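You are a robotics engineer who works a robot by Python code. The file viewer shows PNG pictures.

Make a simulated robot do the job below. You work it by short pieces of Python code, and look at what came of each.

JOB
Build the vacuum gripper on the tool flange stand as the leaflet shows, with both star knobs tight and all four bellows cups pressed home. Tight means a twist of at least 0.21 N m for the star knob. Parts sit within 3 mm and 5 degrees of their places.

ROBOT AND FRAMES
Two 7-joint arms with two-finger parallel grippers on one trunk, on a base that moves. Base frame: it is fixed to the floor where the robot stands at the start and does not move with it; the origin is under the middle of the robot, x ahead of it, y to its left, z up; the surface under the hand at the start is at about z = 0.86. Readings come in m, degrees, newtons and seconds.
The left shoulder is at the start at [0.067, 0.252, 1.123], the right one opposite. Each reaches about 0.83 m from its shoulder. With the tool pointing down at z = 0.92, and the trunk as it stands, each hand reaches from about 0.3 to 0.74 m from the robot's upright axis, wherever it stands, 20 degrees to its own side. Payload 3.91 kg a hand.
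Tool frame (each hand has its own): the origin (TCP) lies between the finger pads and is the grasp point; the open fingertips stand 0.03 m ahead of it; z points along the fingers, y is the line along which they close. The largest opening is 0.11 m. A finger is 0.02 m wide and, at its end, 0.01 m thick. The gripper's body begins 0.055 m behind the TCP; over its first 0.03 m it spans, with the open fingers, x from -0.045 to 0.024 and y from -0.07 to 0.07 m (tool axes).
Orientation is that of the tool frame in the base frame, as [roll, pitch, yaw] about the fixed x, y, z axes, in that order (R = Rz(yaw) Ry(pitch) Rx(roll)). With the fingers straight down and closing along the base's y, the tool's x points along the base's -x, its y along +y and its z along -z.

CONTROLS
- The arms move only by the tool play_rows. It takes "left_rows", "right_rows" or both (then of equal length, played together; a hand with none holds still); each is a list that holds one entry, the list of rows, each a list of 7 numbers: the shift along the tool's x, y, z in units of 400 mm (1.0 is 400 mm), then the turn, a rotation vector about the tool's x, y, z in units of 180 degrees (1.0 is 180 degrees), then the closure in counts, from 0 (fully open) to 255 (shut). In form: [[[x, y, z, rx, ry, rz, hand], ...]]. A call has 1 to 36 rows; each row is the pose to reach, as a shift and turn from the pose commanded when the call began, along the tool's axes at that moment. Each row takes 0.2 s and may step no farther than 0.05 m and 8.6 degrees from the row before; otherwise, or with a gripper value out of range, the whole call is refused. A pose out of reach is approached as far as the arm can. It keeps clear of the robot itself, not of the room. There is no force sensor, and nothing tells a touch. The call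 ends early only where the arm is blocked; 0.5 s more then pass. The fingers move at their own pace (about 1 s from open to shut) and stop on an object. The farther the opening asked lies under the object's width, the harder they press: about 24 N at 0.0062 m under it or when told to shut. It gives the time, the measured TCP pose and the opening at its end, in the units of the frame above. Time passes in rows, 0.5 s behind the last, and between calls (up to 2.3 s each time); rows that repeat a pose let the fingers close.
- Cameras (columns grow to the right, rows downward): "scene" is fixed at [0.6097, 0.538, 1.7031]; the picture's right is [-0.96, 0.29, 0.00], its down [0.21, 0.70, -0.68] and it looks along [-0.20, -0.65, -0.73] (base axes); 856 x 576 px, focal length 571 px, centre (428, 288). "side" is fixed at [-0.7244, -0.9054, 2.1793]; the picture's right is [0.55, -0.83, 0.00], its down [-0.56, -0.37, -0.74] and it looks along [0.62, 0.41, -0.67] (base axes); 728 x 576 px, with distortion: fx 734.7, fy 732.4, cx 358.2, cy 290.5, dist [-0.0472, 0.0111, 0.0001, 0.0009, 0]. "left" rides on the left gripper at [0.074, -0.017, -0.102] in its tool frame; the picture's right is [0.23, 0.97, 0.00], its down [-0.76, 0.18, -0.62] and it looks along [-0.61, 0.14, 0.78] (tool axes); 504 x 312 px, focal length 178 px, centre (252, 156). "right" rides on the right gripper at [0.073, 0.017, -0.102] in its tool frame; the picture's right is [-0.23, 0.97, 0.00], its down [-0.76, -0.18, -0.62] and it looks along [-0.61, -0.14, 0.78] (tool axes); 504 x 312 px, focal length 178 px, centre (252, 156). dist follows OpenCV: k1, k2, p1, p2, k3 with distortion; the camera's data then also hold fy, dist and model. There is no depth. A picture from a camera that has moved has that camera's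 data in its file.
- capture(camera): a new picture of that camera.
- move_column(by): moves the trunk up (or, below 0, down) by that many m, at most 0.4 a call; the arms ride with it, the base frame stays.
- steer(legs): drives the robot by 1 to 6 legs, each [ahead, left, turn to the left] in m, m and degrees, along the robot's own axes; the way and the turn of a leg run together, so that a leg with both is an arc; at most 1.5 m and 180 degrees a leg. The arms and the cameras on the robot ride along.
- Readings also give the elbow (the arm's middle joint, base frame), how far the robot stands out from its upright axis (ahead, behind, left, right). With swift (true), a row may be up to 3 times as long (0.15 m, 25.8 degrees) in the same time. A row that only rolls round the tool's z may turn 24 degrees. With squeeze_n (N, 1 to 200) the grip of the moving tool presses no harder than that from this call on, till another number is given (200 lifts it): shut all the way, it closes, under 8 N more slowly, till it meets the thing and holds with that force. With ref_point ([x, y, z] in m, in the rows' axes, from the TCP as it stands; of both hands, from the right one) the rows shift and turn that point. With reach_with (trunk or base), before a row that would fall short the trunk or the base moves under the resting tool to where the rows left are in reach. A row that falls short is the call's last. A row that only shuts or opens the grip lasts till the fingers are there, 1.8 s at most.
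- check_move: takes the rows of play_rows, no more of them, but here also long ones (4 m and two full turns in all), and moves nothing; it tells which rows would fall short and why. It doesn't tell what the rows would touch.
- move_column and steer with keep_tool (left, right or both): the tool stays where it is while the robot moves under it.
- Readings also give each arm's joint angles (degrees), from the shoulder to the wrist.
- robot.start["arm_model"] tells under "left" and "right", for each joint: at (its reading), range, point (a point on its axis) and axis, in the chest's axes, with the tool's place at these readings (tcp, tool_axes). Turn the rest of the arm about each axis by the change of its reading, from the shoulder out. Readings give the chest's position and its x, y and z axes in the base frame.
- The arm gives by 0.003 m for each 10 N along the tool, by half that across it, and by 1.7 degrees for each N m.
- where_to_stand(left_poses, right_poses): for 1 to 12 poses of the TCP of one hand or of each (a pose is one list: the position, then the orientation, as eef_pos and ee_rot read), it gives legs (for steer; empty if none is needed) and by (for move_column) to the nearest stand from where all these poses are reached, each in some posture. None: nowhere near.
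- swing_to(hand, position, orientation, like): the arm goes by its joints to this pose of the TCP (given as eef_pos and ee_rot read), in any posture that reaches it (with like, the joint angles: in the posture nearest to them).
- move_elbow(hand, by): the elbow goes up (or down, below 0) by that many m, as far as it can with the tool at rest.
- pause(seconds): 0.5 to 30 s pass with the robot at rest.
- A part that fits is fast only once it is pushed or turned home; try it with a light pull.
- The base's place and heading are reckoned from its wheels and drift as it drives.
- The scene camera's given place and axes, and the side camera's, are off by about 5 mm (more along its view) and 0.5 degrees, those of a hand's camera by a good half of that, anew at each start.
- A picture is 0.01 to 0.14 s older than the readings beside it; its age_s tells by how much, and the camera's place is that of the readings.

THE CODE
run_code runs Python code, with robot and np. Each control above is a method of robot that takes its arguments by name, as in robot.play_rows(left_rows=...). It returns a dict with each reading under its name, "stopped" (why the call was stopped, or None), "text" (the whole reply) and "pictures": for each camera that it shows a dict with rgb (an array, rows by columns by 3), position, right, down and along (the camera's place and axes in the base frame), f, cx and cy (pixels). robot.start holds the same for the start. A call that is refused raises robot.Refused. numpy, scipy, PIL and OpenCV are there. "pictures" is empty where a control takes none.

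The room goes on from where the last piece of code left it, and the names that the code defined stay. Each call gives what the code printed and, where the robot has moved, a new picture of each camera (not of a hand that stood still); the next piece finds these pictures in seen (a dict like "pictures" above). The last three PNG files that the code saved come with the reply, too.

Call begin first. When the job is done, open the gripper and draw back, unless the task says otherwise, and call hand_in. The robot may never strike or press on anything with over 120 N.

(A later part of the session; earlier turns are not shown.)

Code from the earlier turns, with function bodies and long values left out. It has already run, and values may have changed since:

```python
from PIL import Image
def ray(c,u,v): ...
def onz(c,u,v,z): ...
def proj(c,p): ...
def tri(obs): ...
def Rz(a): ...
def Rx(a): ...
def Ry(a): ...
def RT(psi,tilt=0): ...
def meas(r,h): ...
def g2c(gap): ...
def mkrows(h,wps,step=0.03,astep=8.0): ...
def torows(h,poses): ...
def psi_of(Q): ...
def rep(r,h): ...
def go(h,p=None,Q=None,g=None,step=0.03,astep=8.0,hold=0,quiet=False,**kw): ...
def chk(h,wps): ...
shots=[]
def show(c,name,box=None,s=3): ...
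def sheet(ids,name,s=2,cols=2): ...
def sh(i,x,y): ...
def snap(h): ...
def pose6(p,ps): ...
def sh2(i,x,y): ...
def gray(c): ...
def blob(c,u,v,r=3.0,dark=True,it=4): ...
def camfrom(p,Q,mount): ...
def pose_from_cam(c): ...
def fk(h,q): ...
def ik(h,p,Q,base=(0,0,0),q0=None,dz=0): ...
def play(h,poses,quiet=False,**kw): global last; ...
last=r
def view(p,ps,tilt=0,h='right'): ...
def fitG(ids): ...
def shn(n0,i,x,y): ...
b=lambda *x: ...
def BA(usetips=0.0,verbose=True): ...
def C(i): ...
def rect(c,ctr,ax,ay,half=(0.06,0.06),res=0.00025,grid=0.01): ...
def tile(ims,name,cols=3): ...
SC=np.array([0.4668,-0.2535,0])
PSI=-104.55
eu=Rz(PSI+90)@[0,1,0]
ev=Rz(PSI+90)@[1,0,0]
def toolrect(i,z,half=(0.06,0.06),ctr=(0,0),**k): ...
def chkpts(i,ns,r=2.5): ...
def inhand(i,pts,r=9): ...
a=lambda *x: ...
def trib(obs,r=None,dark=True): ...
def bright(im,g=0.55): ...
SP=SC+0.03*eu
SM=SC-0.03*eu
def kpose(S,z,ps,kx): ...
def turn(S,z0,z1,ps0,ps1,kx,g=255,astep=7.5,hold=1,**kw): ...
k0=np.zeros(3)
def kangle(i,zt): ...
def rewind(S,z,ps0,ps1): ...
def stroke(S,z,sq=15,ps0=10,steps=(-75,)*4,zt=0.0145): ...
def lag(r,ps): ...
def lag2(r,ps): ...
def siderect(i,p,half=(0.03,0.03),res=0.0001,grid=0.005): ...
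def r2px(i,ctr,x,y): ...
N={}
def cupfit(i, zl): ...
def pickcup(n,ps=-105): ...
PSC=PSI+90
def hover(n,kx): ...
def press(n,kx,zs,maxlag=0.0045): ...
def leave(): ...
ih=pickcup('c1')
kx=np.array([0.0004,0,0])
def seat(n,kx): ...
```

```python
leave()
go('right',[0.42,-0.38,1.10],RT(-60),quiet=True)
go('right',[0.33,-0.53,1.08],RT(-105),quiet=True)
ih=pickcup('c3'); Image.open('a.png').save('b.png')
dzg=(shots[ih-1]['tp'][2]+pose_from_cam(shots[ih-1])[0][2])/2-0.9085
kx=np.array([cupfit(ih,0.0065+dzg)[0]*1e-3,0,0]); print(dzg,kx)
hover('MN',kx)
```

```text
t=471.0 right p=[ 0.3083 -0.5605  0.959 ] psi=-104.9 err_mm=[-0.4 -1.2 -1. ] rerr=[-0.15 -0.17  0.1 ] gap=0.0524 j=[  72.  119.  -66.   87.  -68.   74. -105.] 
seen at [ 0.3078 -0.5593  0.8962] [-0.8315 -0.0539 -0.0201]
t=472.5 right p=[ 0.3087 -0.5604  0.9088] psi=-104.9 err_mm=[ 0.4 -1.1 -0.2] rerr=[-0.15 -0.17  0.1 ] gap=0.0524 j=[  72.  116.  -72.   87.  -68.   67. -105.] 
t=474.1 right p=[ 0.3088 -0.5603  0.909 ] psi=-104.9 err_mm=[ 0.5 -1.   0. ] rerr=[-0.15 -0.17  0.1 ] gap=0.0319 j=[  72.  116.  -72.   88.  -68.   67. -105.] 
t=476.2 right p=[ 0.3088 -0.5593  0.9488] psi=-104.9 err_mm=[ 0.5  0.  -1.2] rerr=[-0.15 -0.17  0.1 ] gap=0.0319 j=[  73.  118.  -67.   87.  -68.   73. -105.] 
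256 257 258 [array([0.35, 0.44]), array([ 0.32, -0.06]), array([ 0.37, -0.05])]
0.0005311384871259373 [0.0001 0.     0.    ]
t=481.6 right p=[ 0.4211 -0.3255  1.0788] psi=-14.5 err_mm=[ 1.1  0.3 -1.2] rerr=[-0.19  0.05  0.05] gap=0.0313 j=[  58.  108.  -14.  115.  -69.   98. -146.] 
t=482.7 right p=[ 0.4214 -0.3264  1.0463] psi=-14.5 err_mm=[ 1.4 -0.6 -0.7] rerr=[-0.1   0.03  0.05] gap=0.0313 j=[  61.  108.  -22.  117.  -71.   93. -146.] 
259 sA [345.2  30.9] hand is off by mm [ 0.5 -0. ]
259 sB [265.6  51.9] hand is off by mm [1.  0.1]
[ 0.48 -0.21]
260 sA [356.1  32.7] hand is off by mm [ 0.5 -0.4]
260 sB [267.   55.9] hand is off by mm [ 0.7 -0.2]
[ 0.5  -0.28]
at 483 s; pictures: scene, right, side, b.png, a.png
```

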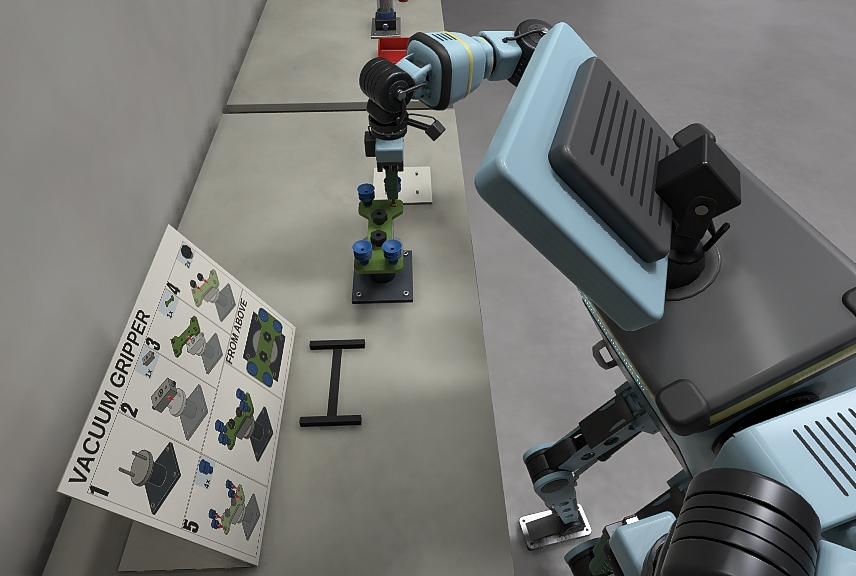

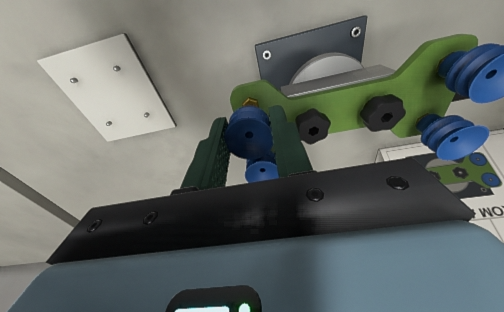

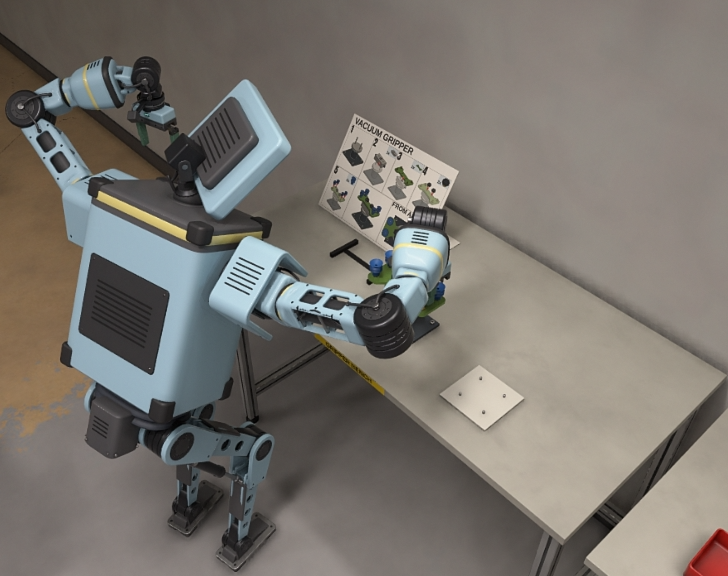

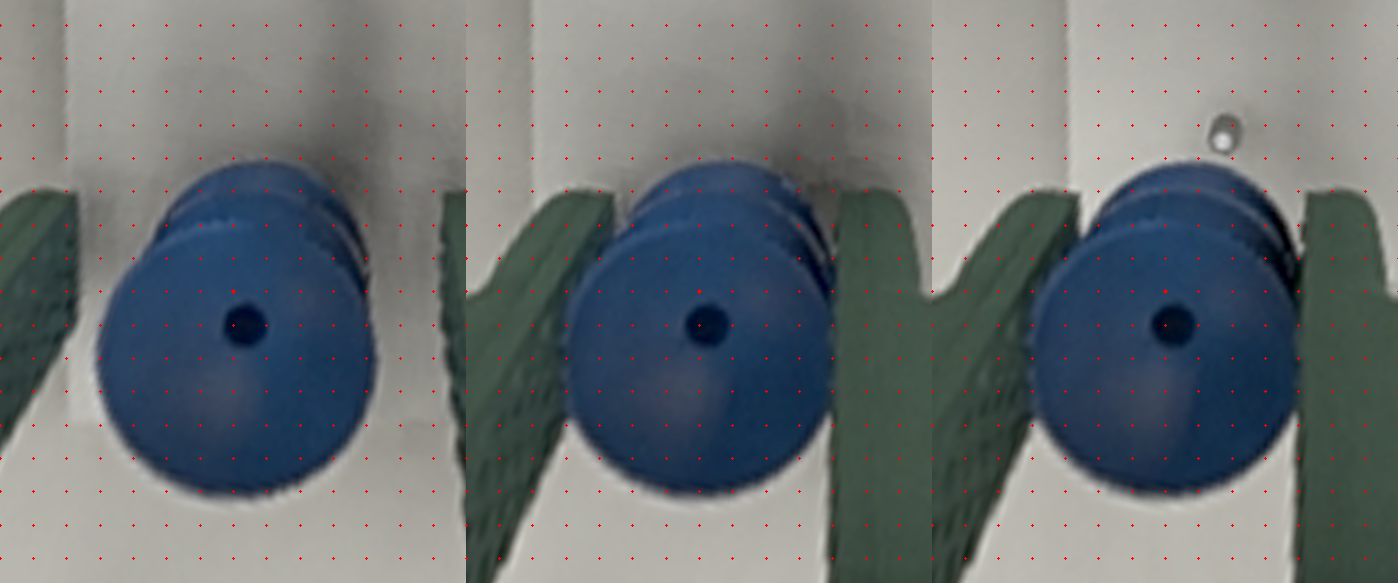

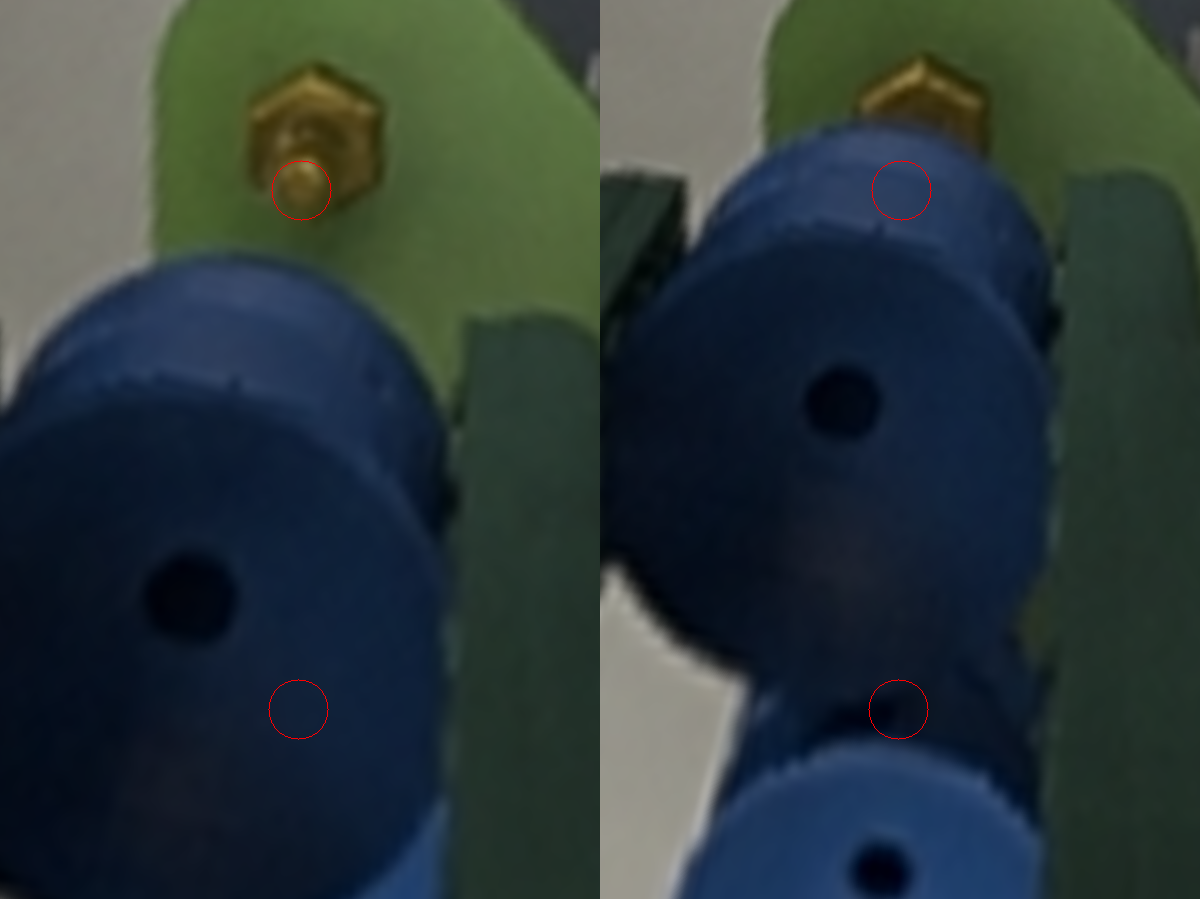

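```python
N['MN']=N['MN']+[-0.0006,0.0003,0]
go('right',*kpose(np.r_[N['MN'][:2],0],1.045,PSC,kx),hold=1)
seat('MN',kx)
```

```text
t=483.2 right p=[ 0.4198 -0.3254  1.0445] psi=-14.5 err_mm=[ 0.4  0.1 -0.5] rerr=[-0.07  0.12  0.05] gap=0.0313 j=[  61.  109.  -23.  118.  -71.   93. -146.] 
cmd 1.0420 read 1.0418 cam 1.0411 lag -0.5 xy [-0.3 -0.9] gap 0.0313 hole [ 0.51 -0.22]
cmd 1.0400 read 1.0394 cam 1.0387 lag -1.0 xy [-0.2 -0.1] gap 0.0313 hole [ 0.5  -0.22]
cmd 1.0380 read 1.0374 cam 1.0378 lag -0.4 xy [-0.3 -0.5] gap 0.0313 hole [ 0.51 -0.25]
cmd 1.0360 read 1.0353 cam 1.0360 lag -0.3 xy [ 0.1 -0. ] gap 0.0313 hole [ 0.55 -0.26]
cmd 1.0340 read 1.0340 cam 1.0335 lag -0.3 xy [-0.9 -0.5] gap 0.0313 hole [ 0.51 -0.21]
cmd 1.0320 read 1.0316 cam 1.0318 lag -0.3 xy [ 0.4 -0.2] gap 0.0313 hole [ 0.53 -0.25]
cmd 1.0300 read 1.0299 cam 1.0286 lag -0.7 xy [1.6 0.4] gap 0.0313 hole [ 0.54 -0.27]
cmd 1.0280 read 1.0299 cam 1.0287 lag 1.3 xy [1.5 0.4] gap 0.0313 hole [ 0.52 -0.23]
cmd 1.0260 read 1.0299 cam 1.0293 lag 3.6 xy [1.5 0.4] gap 0.0313 hole [ 0.51 -0.24]
cmd 1.0249 read 1.0299 cam 1.0293 lag 4.7 xy [1.5 0.5] gap 0.0313 hole [ 0.55 -0.23]
cmd 1.0219 read 1.0299 cam 1.0292 lag 7.6 xy [1.5 0.5] gap 0.0313 hole [ 0.58 -0.24]
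cmd 1.0299 read 1.0300 cam 1.0292 lag -0.3 xy [1.5 0.5] gap 0.0313 hole [ 0.56 -0.25]
cmd 1.0329 read 1.0300 cam 1.0295 lag -3.1 xy [1.5 0.4] gap 0.0313 hole [ 0.56 -0.25]
cmd 1.0299 read 1.0300 cam 1.0295 lag -0.2 xy [ 0.5 -0.1] gap 0.0313 hole [ 0.56 -0.22]
at 492 s; pictures: scene, right, side, a.png
```

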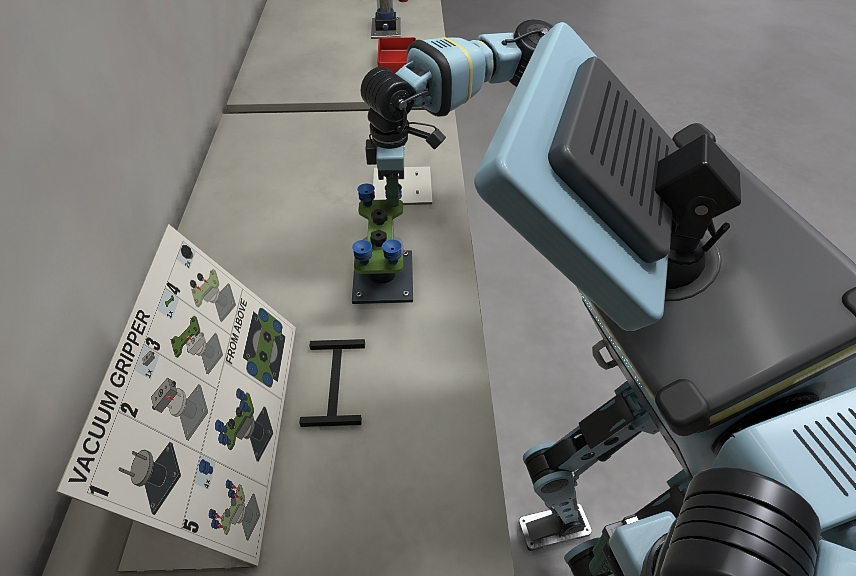

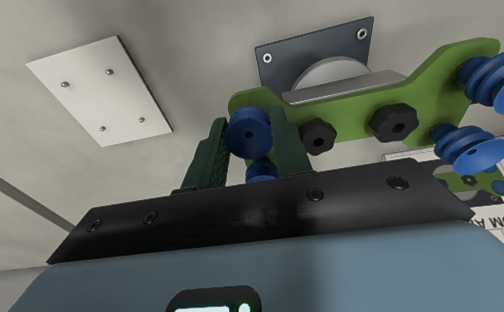

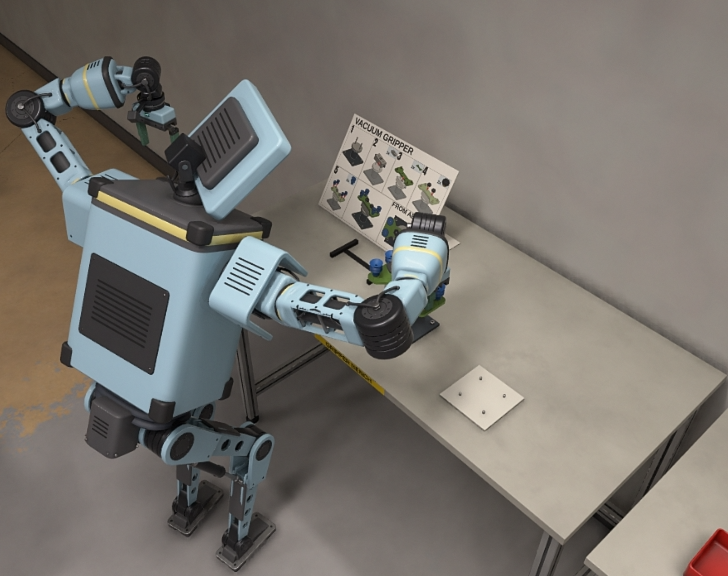

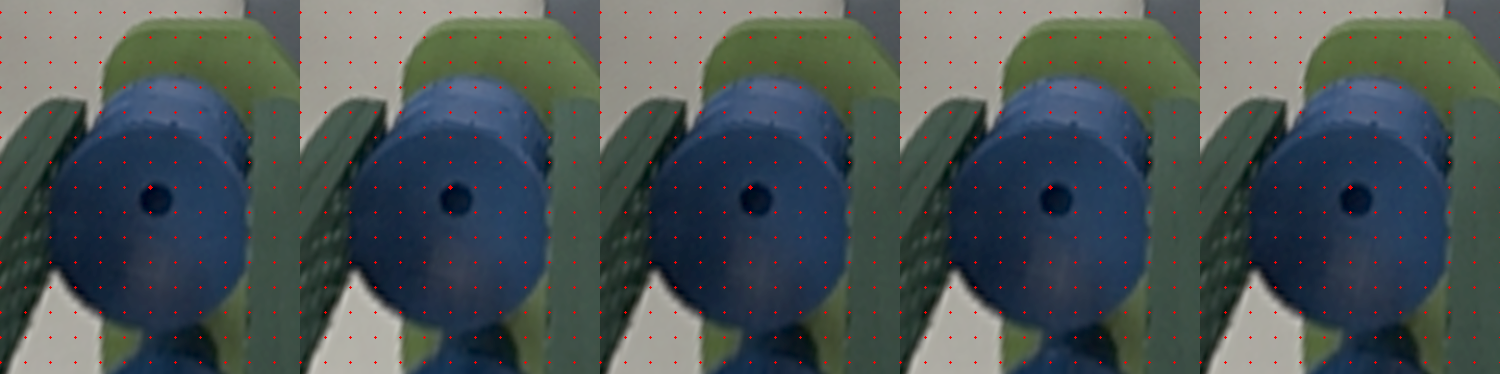

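```python
leave()
go('right',g=0,hold=2,quiet=True)
n0=len(shots)
view(SC+[0,0,1.13]-0.02*ev,PSC)
view(SC+[0,0,1.13]+0.04*eu,PSI)
view(SC+[0,0,1.13]+0.0*ev,PSI-90)
for n in N:
    obs=[]
    for i in range(n0,n0+3):
        c=C(i);u,v=proj(c,np.r_[N[n][:2],1.018])
        if v>175 or v<5: continue
        u,v=blob(c,u,v,4.5);obs.append((c,u,v))
    p,res=tri(obs);print(n,p,np.round((p-N[n])[:2]*1e3,1),np.array(res).tolist())
sheet(range(n0,n0+3),'a.png',1.5)
```

```text
t=497.0 right p=[ 0.446  -0.2485  1.1282] psi=-14.5 err_mm=[-1.4 -0.  -1.8] rerr=[-0.07  0.12  0.05] gap=0.1098 j=[  32.  118.   14.  114.  -57.   94. -137.] 
t=500.0 right p=[ 0.4761 -0.214   1.129 ] psi=-104.6 err_mm=[-0.7  0.8 -1. ] rerr=[-0.   -0.   -0.05] gap=0.1098 j=[ 26. 133.  12. 112. -47.  81. -51.] 
t=502.9 right p=[ 0.4655 -0.2537  1.1297] psi=165.4 err_mm=[-1.3 -0.2 -0.3] rerr=[ 0.22  0.05 -0.05] gap=0.1098 j=[ 32. 132.   4. 110. -48.  82.  32.] 
PN [ 0.4619 -0.1692  1.0169] [ 0.4 -0.4] [[-0.8, -0.2], [0.3, -0.1], [-0.6, 0.3]]
PF [ 0.5122 -0.1834  1.0174] [ 0.7 -1.5] [[0.0, -0.1], [-0.1, 0.2], [-0.2, -0.2]]
MN [ 0.4204 -0.3247  1.0171] [1.  0.7] [[-0.4, -0.0], [0.0, 0.0], [-0.4, -0.1]]
MF [ 0.4708 -0.3386  1.0168] [0.7 0.5] [[-0.5, 0.0], [0.2, -0.0], [-0.7, 0.2]]
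at 503 s; pictures: scene, right, side, a.png
```

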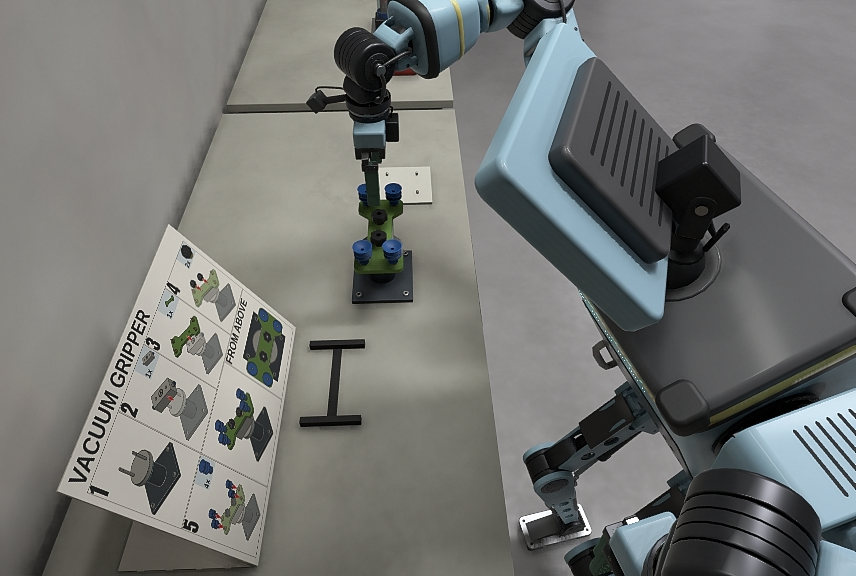

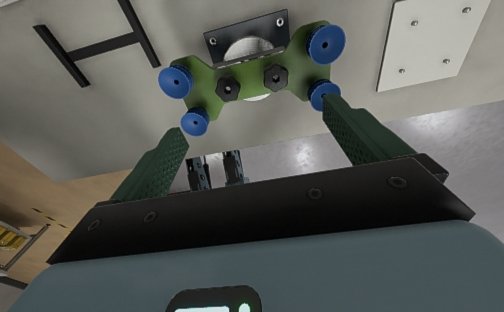

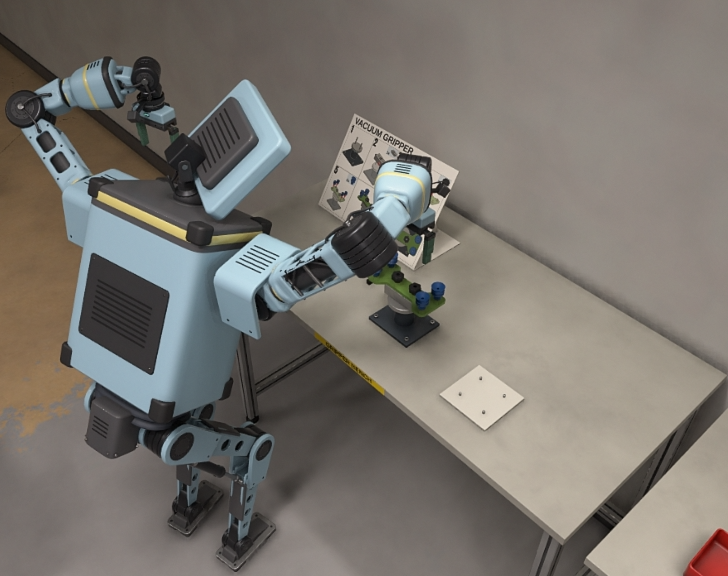

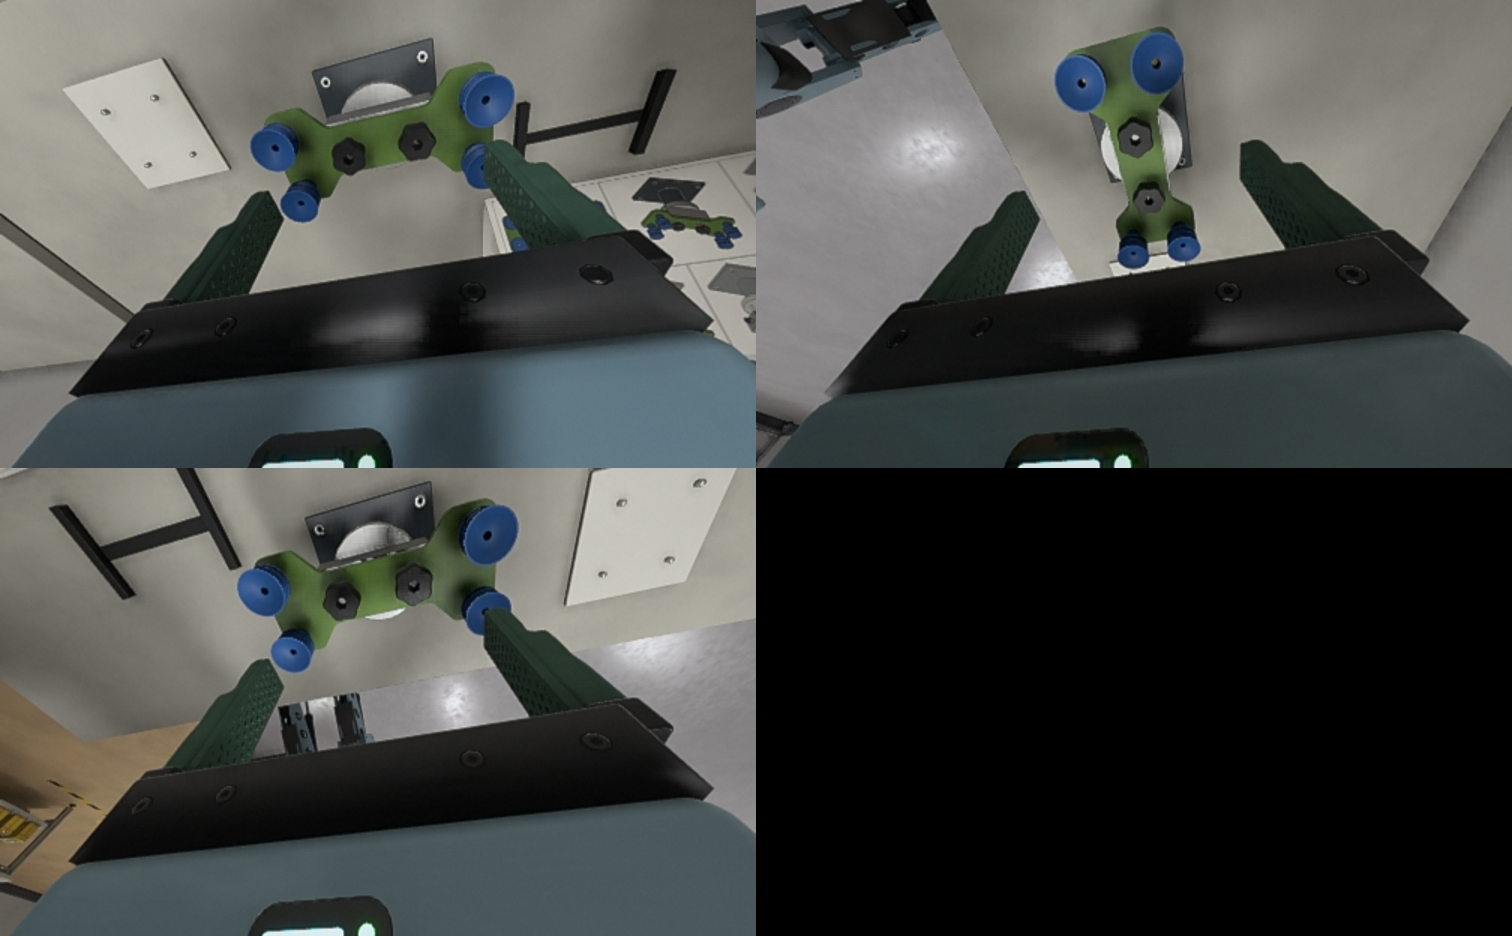

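```python
go('right',SP+[0,0,1.10],RT(-78),g=g2c(0.038),hold=1)
go('right',SP+[0,0,1.06],step=0.015,hold=1)
r=go('right',SP+[0,0,1.0205],step=0.008,hold=2); ps=-78; L0=lag2(r,ps); i0=len(shots)-1; print('open',L0,kangle(i0,0.0145))
r=go('right',g=255,hold=3,squeeze_n=30); print('shut',lag2(r,ps))
for d in (0.5,0.5,0.5,0.5,1,1,1):
    r=go('right',*kpose(SP,1.0205,ps-d,k0),quiet=True); ps-=d; L=lag2(r,ps); print(ps,round(L,2),r['right_finger_gap'])
    if L-L0>0.62: break
r=go('right',g=g2c(0.038),hold=2); print('after release',lag2(r,ps),kangle(len(shots)-1,0.0145))
go('right',SP+[0,0,1.11],step=0.012,hold=1)
```

```text
t=506.3 right p=[ 0.4748 -0.2242  1.0979] psi=-77.6 err_mm=[ 0.5  0.3 -2.1] rerr=[-0.2  -0.04  0.4 ] gap=0.0379 j=[ 19. 117.  25. 115. -60.  90. -69.] 
t=507.3 right p=[ 0.4732 -0.2253  1.0582] psi=-77.9 err_mm=[-1.1 -0.8 -1.8] rerr=[-0.1  -0.02  0.1 ] gap=0.0379 j=[ 17. 115.  22. 118. -65.  86. -67.] 
t=508.8 right p=[ 0.4747 -0.2246  1.0185] psi=-77.9 err_mm=[ 0.4 -0.1 -2. ] rerr=[-0.12  0.08  0.1 ] gap=0.0379 j=[ 14. 113.  20. 121. -69.  82. -65.] 
open 0.11867731600062825 (np.float64(-29.0), np.float64(1.2), np.float64(0.6))
t=510.0 right p=[ 0.4751 -0.2246  1.0186] psi=-77.9 err_mm=[ 0.8 -0.1 -1.9] rerr=[-0.1  -0.02  0.1 ] gap=0.0269 j=[ 14. 113.  20. 121. -69.  82. -65.] 
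shut 0.1188777453344727
-78.5 0.52 0.0269
-79.0 0.51 0.0269
-79.5 0.46 0.0269
-80.0 0.75 0.0269
t=512.4 right p=[ 0.4751 -0.2246  1.0186] psi=-80.0 err_mm=[ 0.8 -0.1 -1.9] rerr=[-0.2  -0.03 -0.  ] gap=0.0379 j=[ 14. 113.  20. 121. -69.  82. -64.] 
after release 0.10696485930812116 (np.float64(-29.0), np.float64(1.2), np.float64(0.3))
t=514.4 right p=[ 0.4736 -0.2242  1.1101] psi=-80.0 err_mm=[-0.7  0.3  0.1] rerr=[-0.18 -0.13  0.  ] gap=0.0379 j=[ 20. 118.  25. 114. -59.  91. -67.]
at 514 s; pictures: scene, right, side
```

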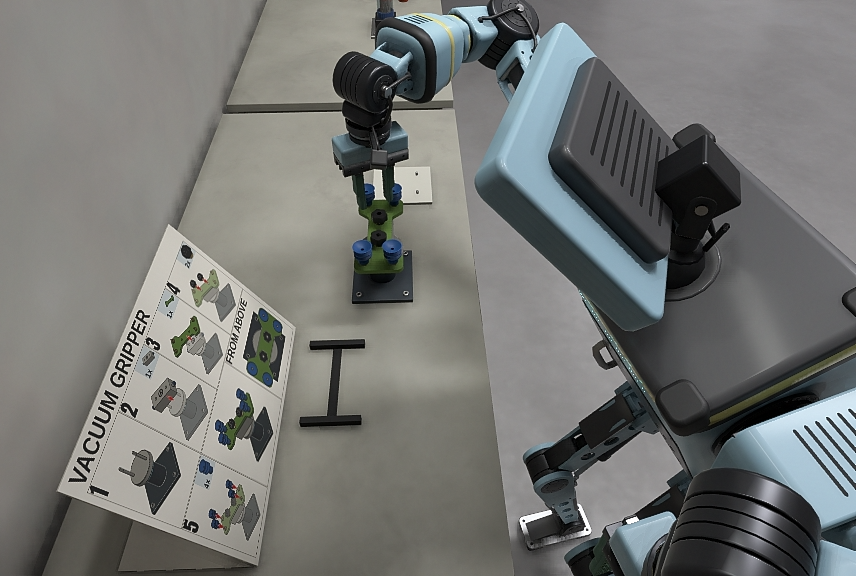

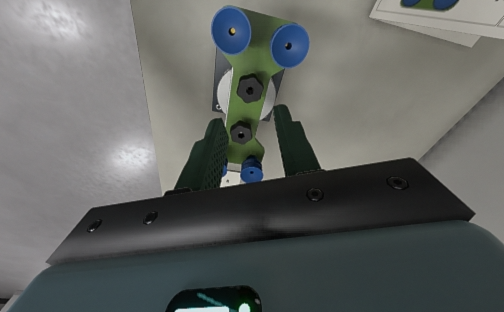

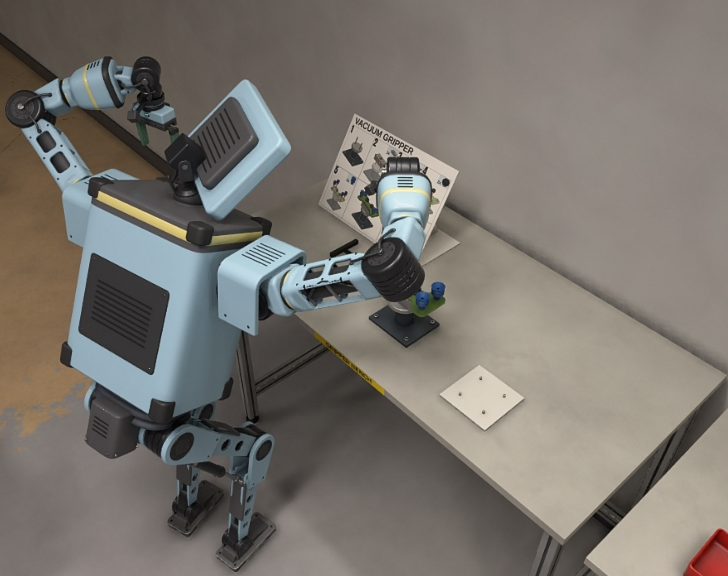

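```python
def snug(S,ps,maxturn=18):
    go('right',S+[0,0,1.08],RT(ps),g=g2c(0.038),step=0.02,hold=1,quiet=True)
    r=go('right',S+[0,0,1.0205],step=0.008,hold=2); print('open',round(lag2(r,ps),2),kangle(len(shots)-1,0.0145))
    r=go('right',g=255,hold=3,squeeze_n=30,quiet=True); L0=lag2(r,ps); print('shut',round(L0,2),r['right_finger_gap']); p0=ps; Ls=[]
    while p0-ps<maxturn:
        r=go('right',*kpose(S,1.0205,ps-1.5,k0),quiet=True); ps-=1.5; L=lag2(r,ps); Ls.append(L); print(ps,round(L,2),r['right_finger_gap'],kangle(len(shots)-1,0.0145)[0])
        if (len(Ls)>2 and min(Ls[-3:])>0.8) or L>1.15 or r['right_finger_gap']>0.028: break
    r=robot.pause(seconds=3); print('after 3 s',round(lag2(r,ps),2))
    r=go('right',g=g2c(0.038),hold=2,quiet=True); print('after release',round(lag2(r,ps),2),kangle(len(shots)-1,0.0145))
    go('right',S+[0,0,1.09],step=0.012,hold=1,quiet=True); return ps
ps1=snug(SP,-80)
```

```text
t=517.4 right p=[ 0.4745 -0.2237  1.019 ] psi=-80.0 err_mm=[ 0.2  0.8 -1.5] rerr=[-0.2  -0.03 -0.  ] gap=0.0379 j=[ 14. 113.  19. 121. -69.  81. -64.] 
open 0.13 (np.float64(-29.0), np.float64(1.2), np.float64(0.3))
shut 0.13 0.0273
-81.5 0.71 0.0273 -29.0
-83.0 0.65 0.0273 -29.0
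-84.5 0.67 0.0273 -29.0
-86.0 0.62 0.0273 -29.0
-87.5 0.62 0.0273 -29.0
-89.0 0.95 0.0273 -29.0
-90.5 0.78 0.0273 -29.0
-92.0 0.82 0.0273 -29.0
-93.5 0.81 0.0273 -29.0
-95.0 0.83 0.0273 -29.0
after 3 s 0.3
after release -0.15 (np.float64(-29.0), np.float64(1.2), np.float64(0.3))
at 528 s; pictures: scene, right, side
```

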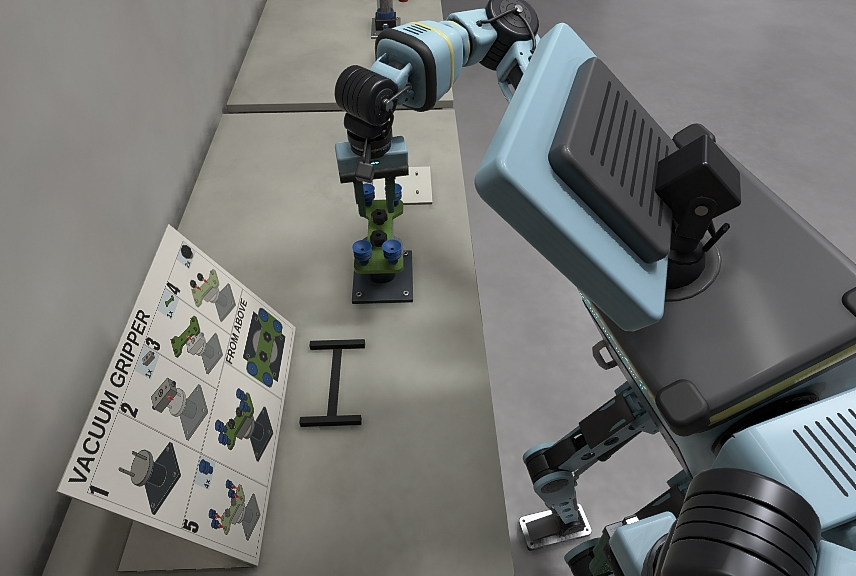

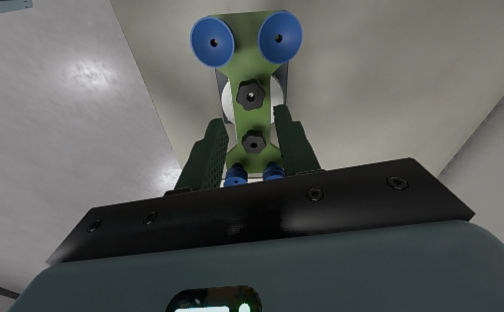

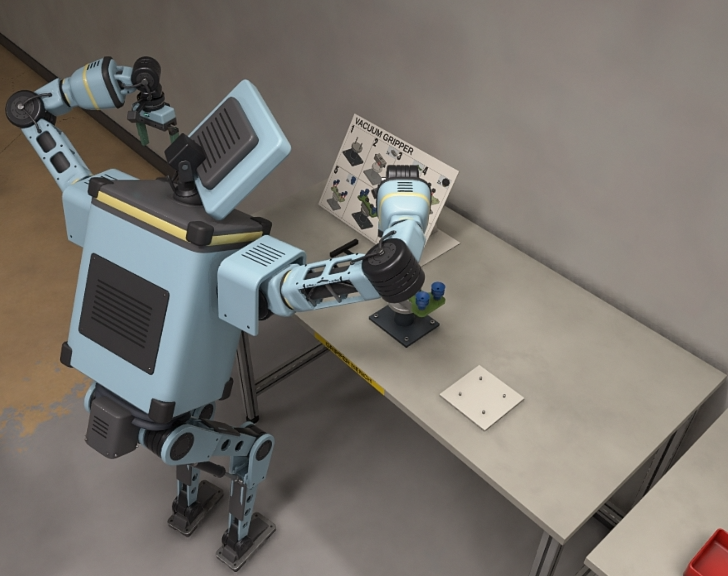

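```python
ps2=snug(SM,-116,maxturn=16.5)
```

```text
t=532.2 right p=[ 0.4588 -0.2825  1.0188] psi=-115.8 err_mm=[-0.5  0.  -1.7] rerr=[-0.09 -0.18  0.2 ] gap=0.0377 j=[ 31. 103.   6. 118. -74.  91. -36.] 
open 0.18 (np.float64(-29.0), np.float64(0.9), np.float64(0.6))
shut 0.19 0.0268
-117.5 0.91 0.0268 -29.0
-119.0 0.65 0.0268 -29.0
-120.5 0.58 0.0268 -29.0
-122.0 0.54 0.0268 -29.0
-123.5 0.8 0.0268 -30.0
-125.0 0.85 0.0268 -29.0
-126.5 0.87 0.0268 -29.0
after 3 s 0.36
after release -0.13 (np.float64(-29.0), np.float64(0.9), np.float64(0.6))
at 542 s; pictures: scene, right, side
```

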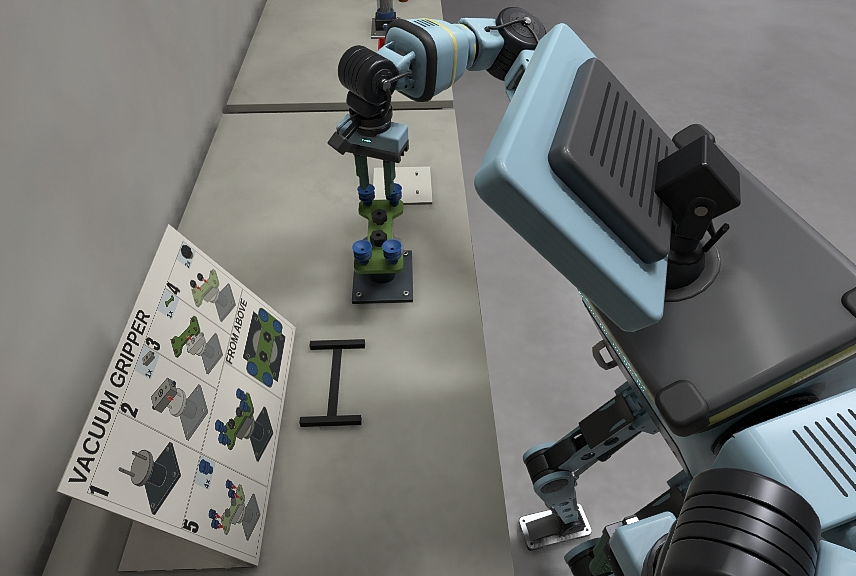

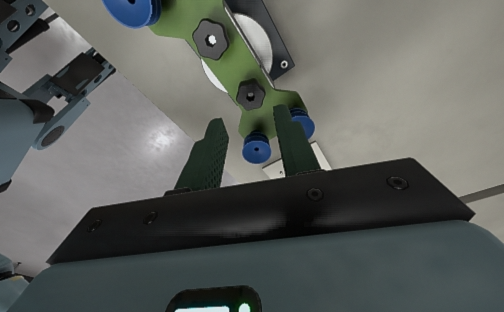

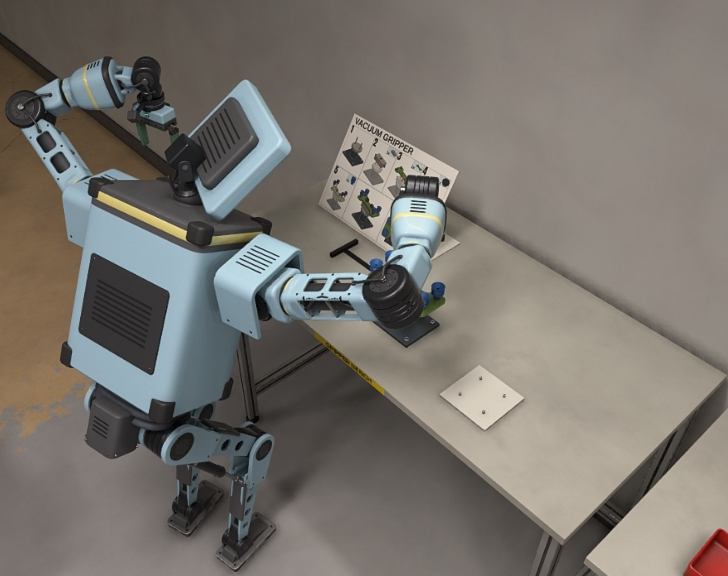

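```python
go('right',SM+[0,0,1.13],g=0,hold=2,quiet=True)
go('right',[0.60,-0.36,1.11],RT(-205),quiet=True)
i=view([0.585,-0.345,1.02],-213,-12)
im=shots[i]['rgb'][::-1,::-1]
Image.fromarray(bright(np.ascontiguousarray(im[110:312,90:420]),0.7)).resize((1320,808),Image.BICUBIC).save('a.png')
go('right',[0.585,-0.36,1.14],RT(-205),quiet=True)
go('right',[0.46,-0.44,1.17],RT(-110),quiet=True)
go('right',[0.38,-0.48,1.17],RT(-105),hold=2)
r=robot.pause(seconds=2)
c=robot.capture(camera='scene')['pictures']['scene']; d=robot.capture(camera='side')['pictures']['side']
Image.fromarray(np.hstack([np.array(Image.fromarray(c['rgb'][165:315,320:440]).resize((720,900),Image.BICUBIC)),np.array(Image.fromarray(d['rgb'][230:380,345:465]).resize((720,900),Image.BICUBIC))])).save('b.png')
```

```text
t=547.0 right p=[ 0.5841 -0.3458  1.0177] psi=147.0 err_mm=[-0.9 -0.8 -2.3] rerr=[0. 0. 0.] gap=0.1098 j=[-11. 133.  13.  71. -41.  83.  27.] 
t=552.5 right p=[ 0.3796 -0.4803  1.1683] psi=-104.8 err_mm=[-0.4 -0.3 -1.7] rerr=[-0.14  0.24  0.2 ] gap=0.1098 j=[ 53. 123. -20.  82. -61. 101. -93.]
at 554 s; pictures: scene, right, side, a.png, b.png
```

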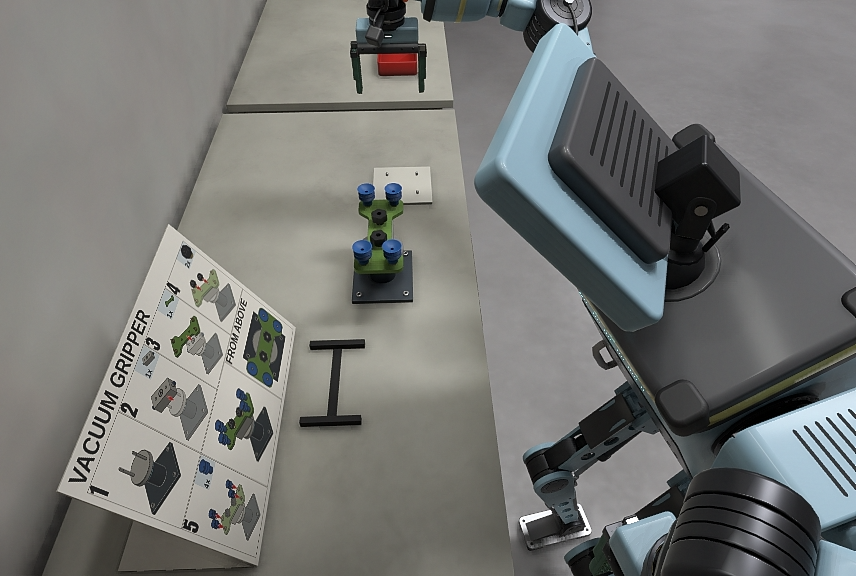

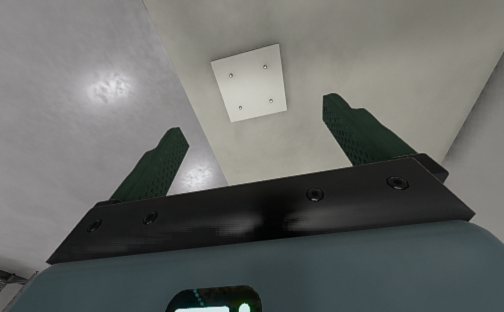

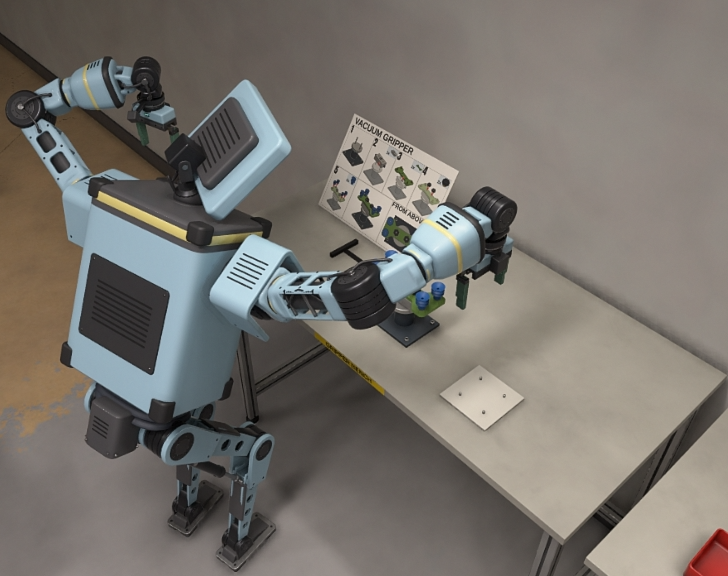

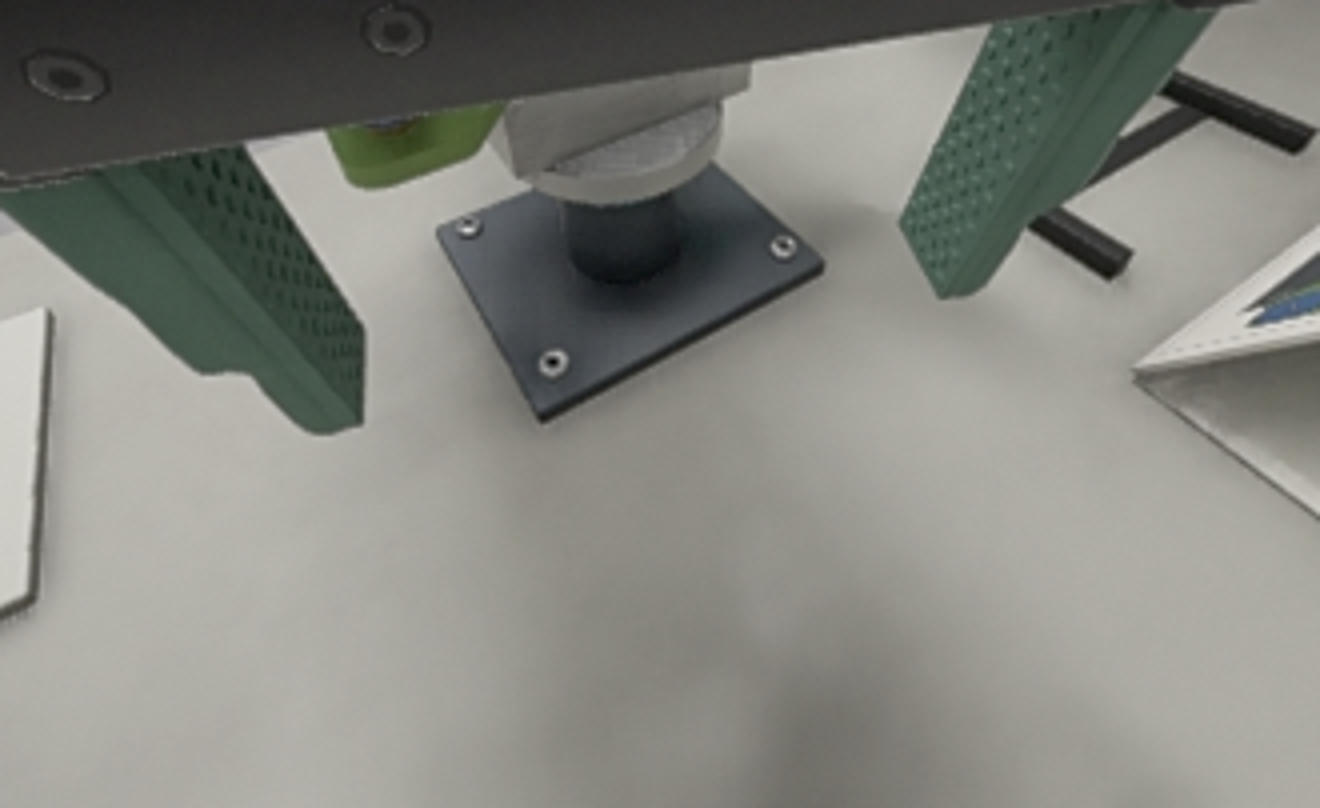

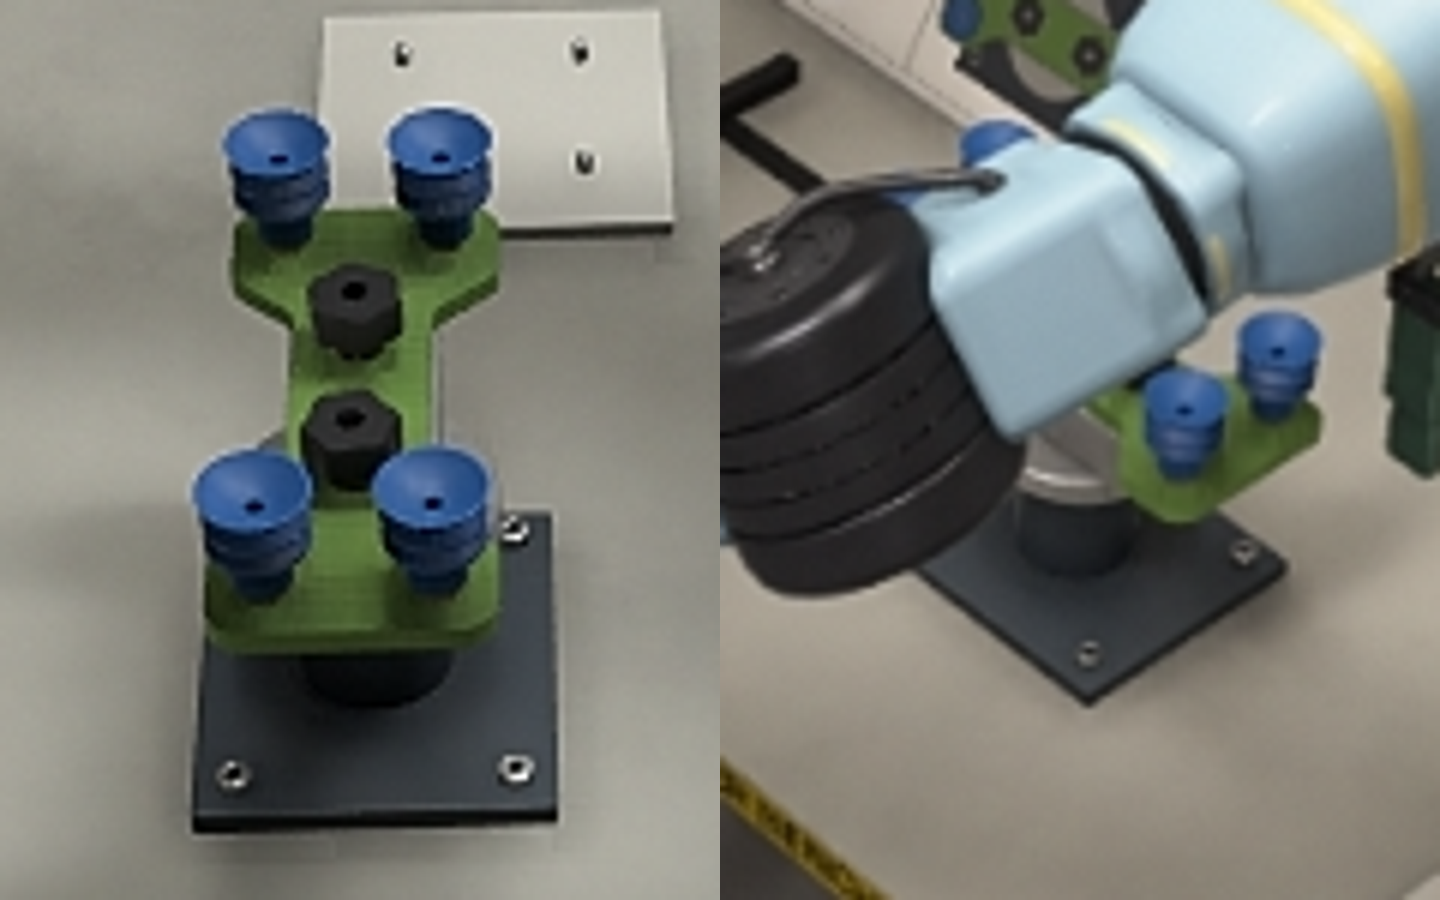

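Request:
hand_in()

```text
Handed in.
```

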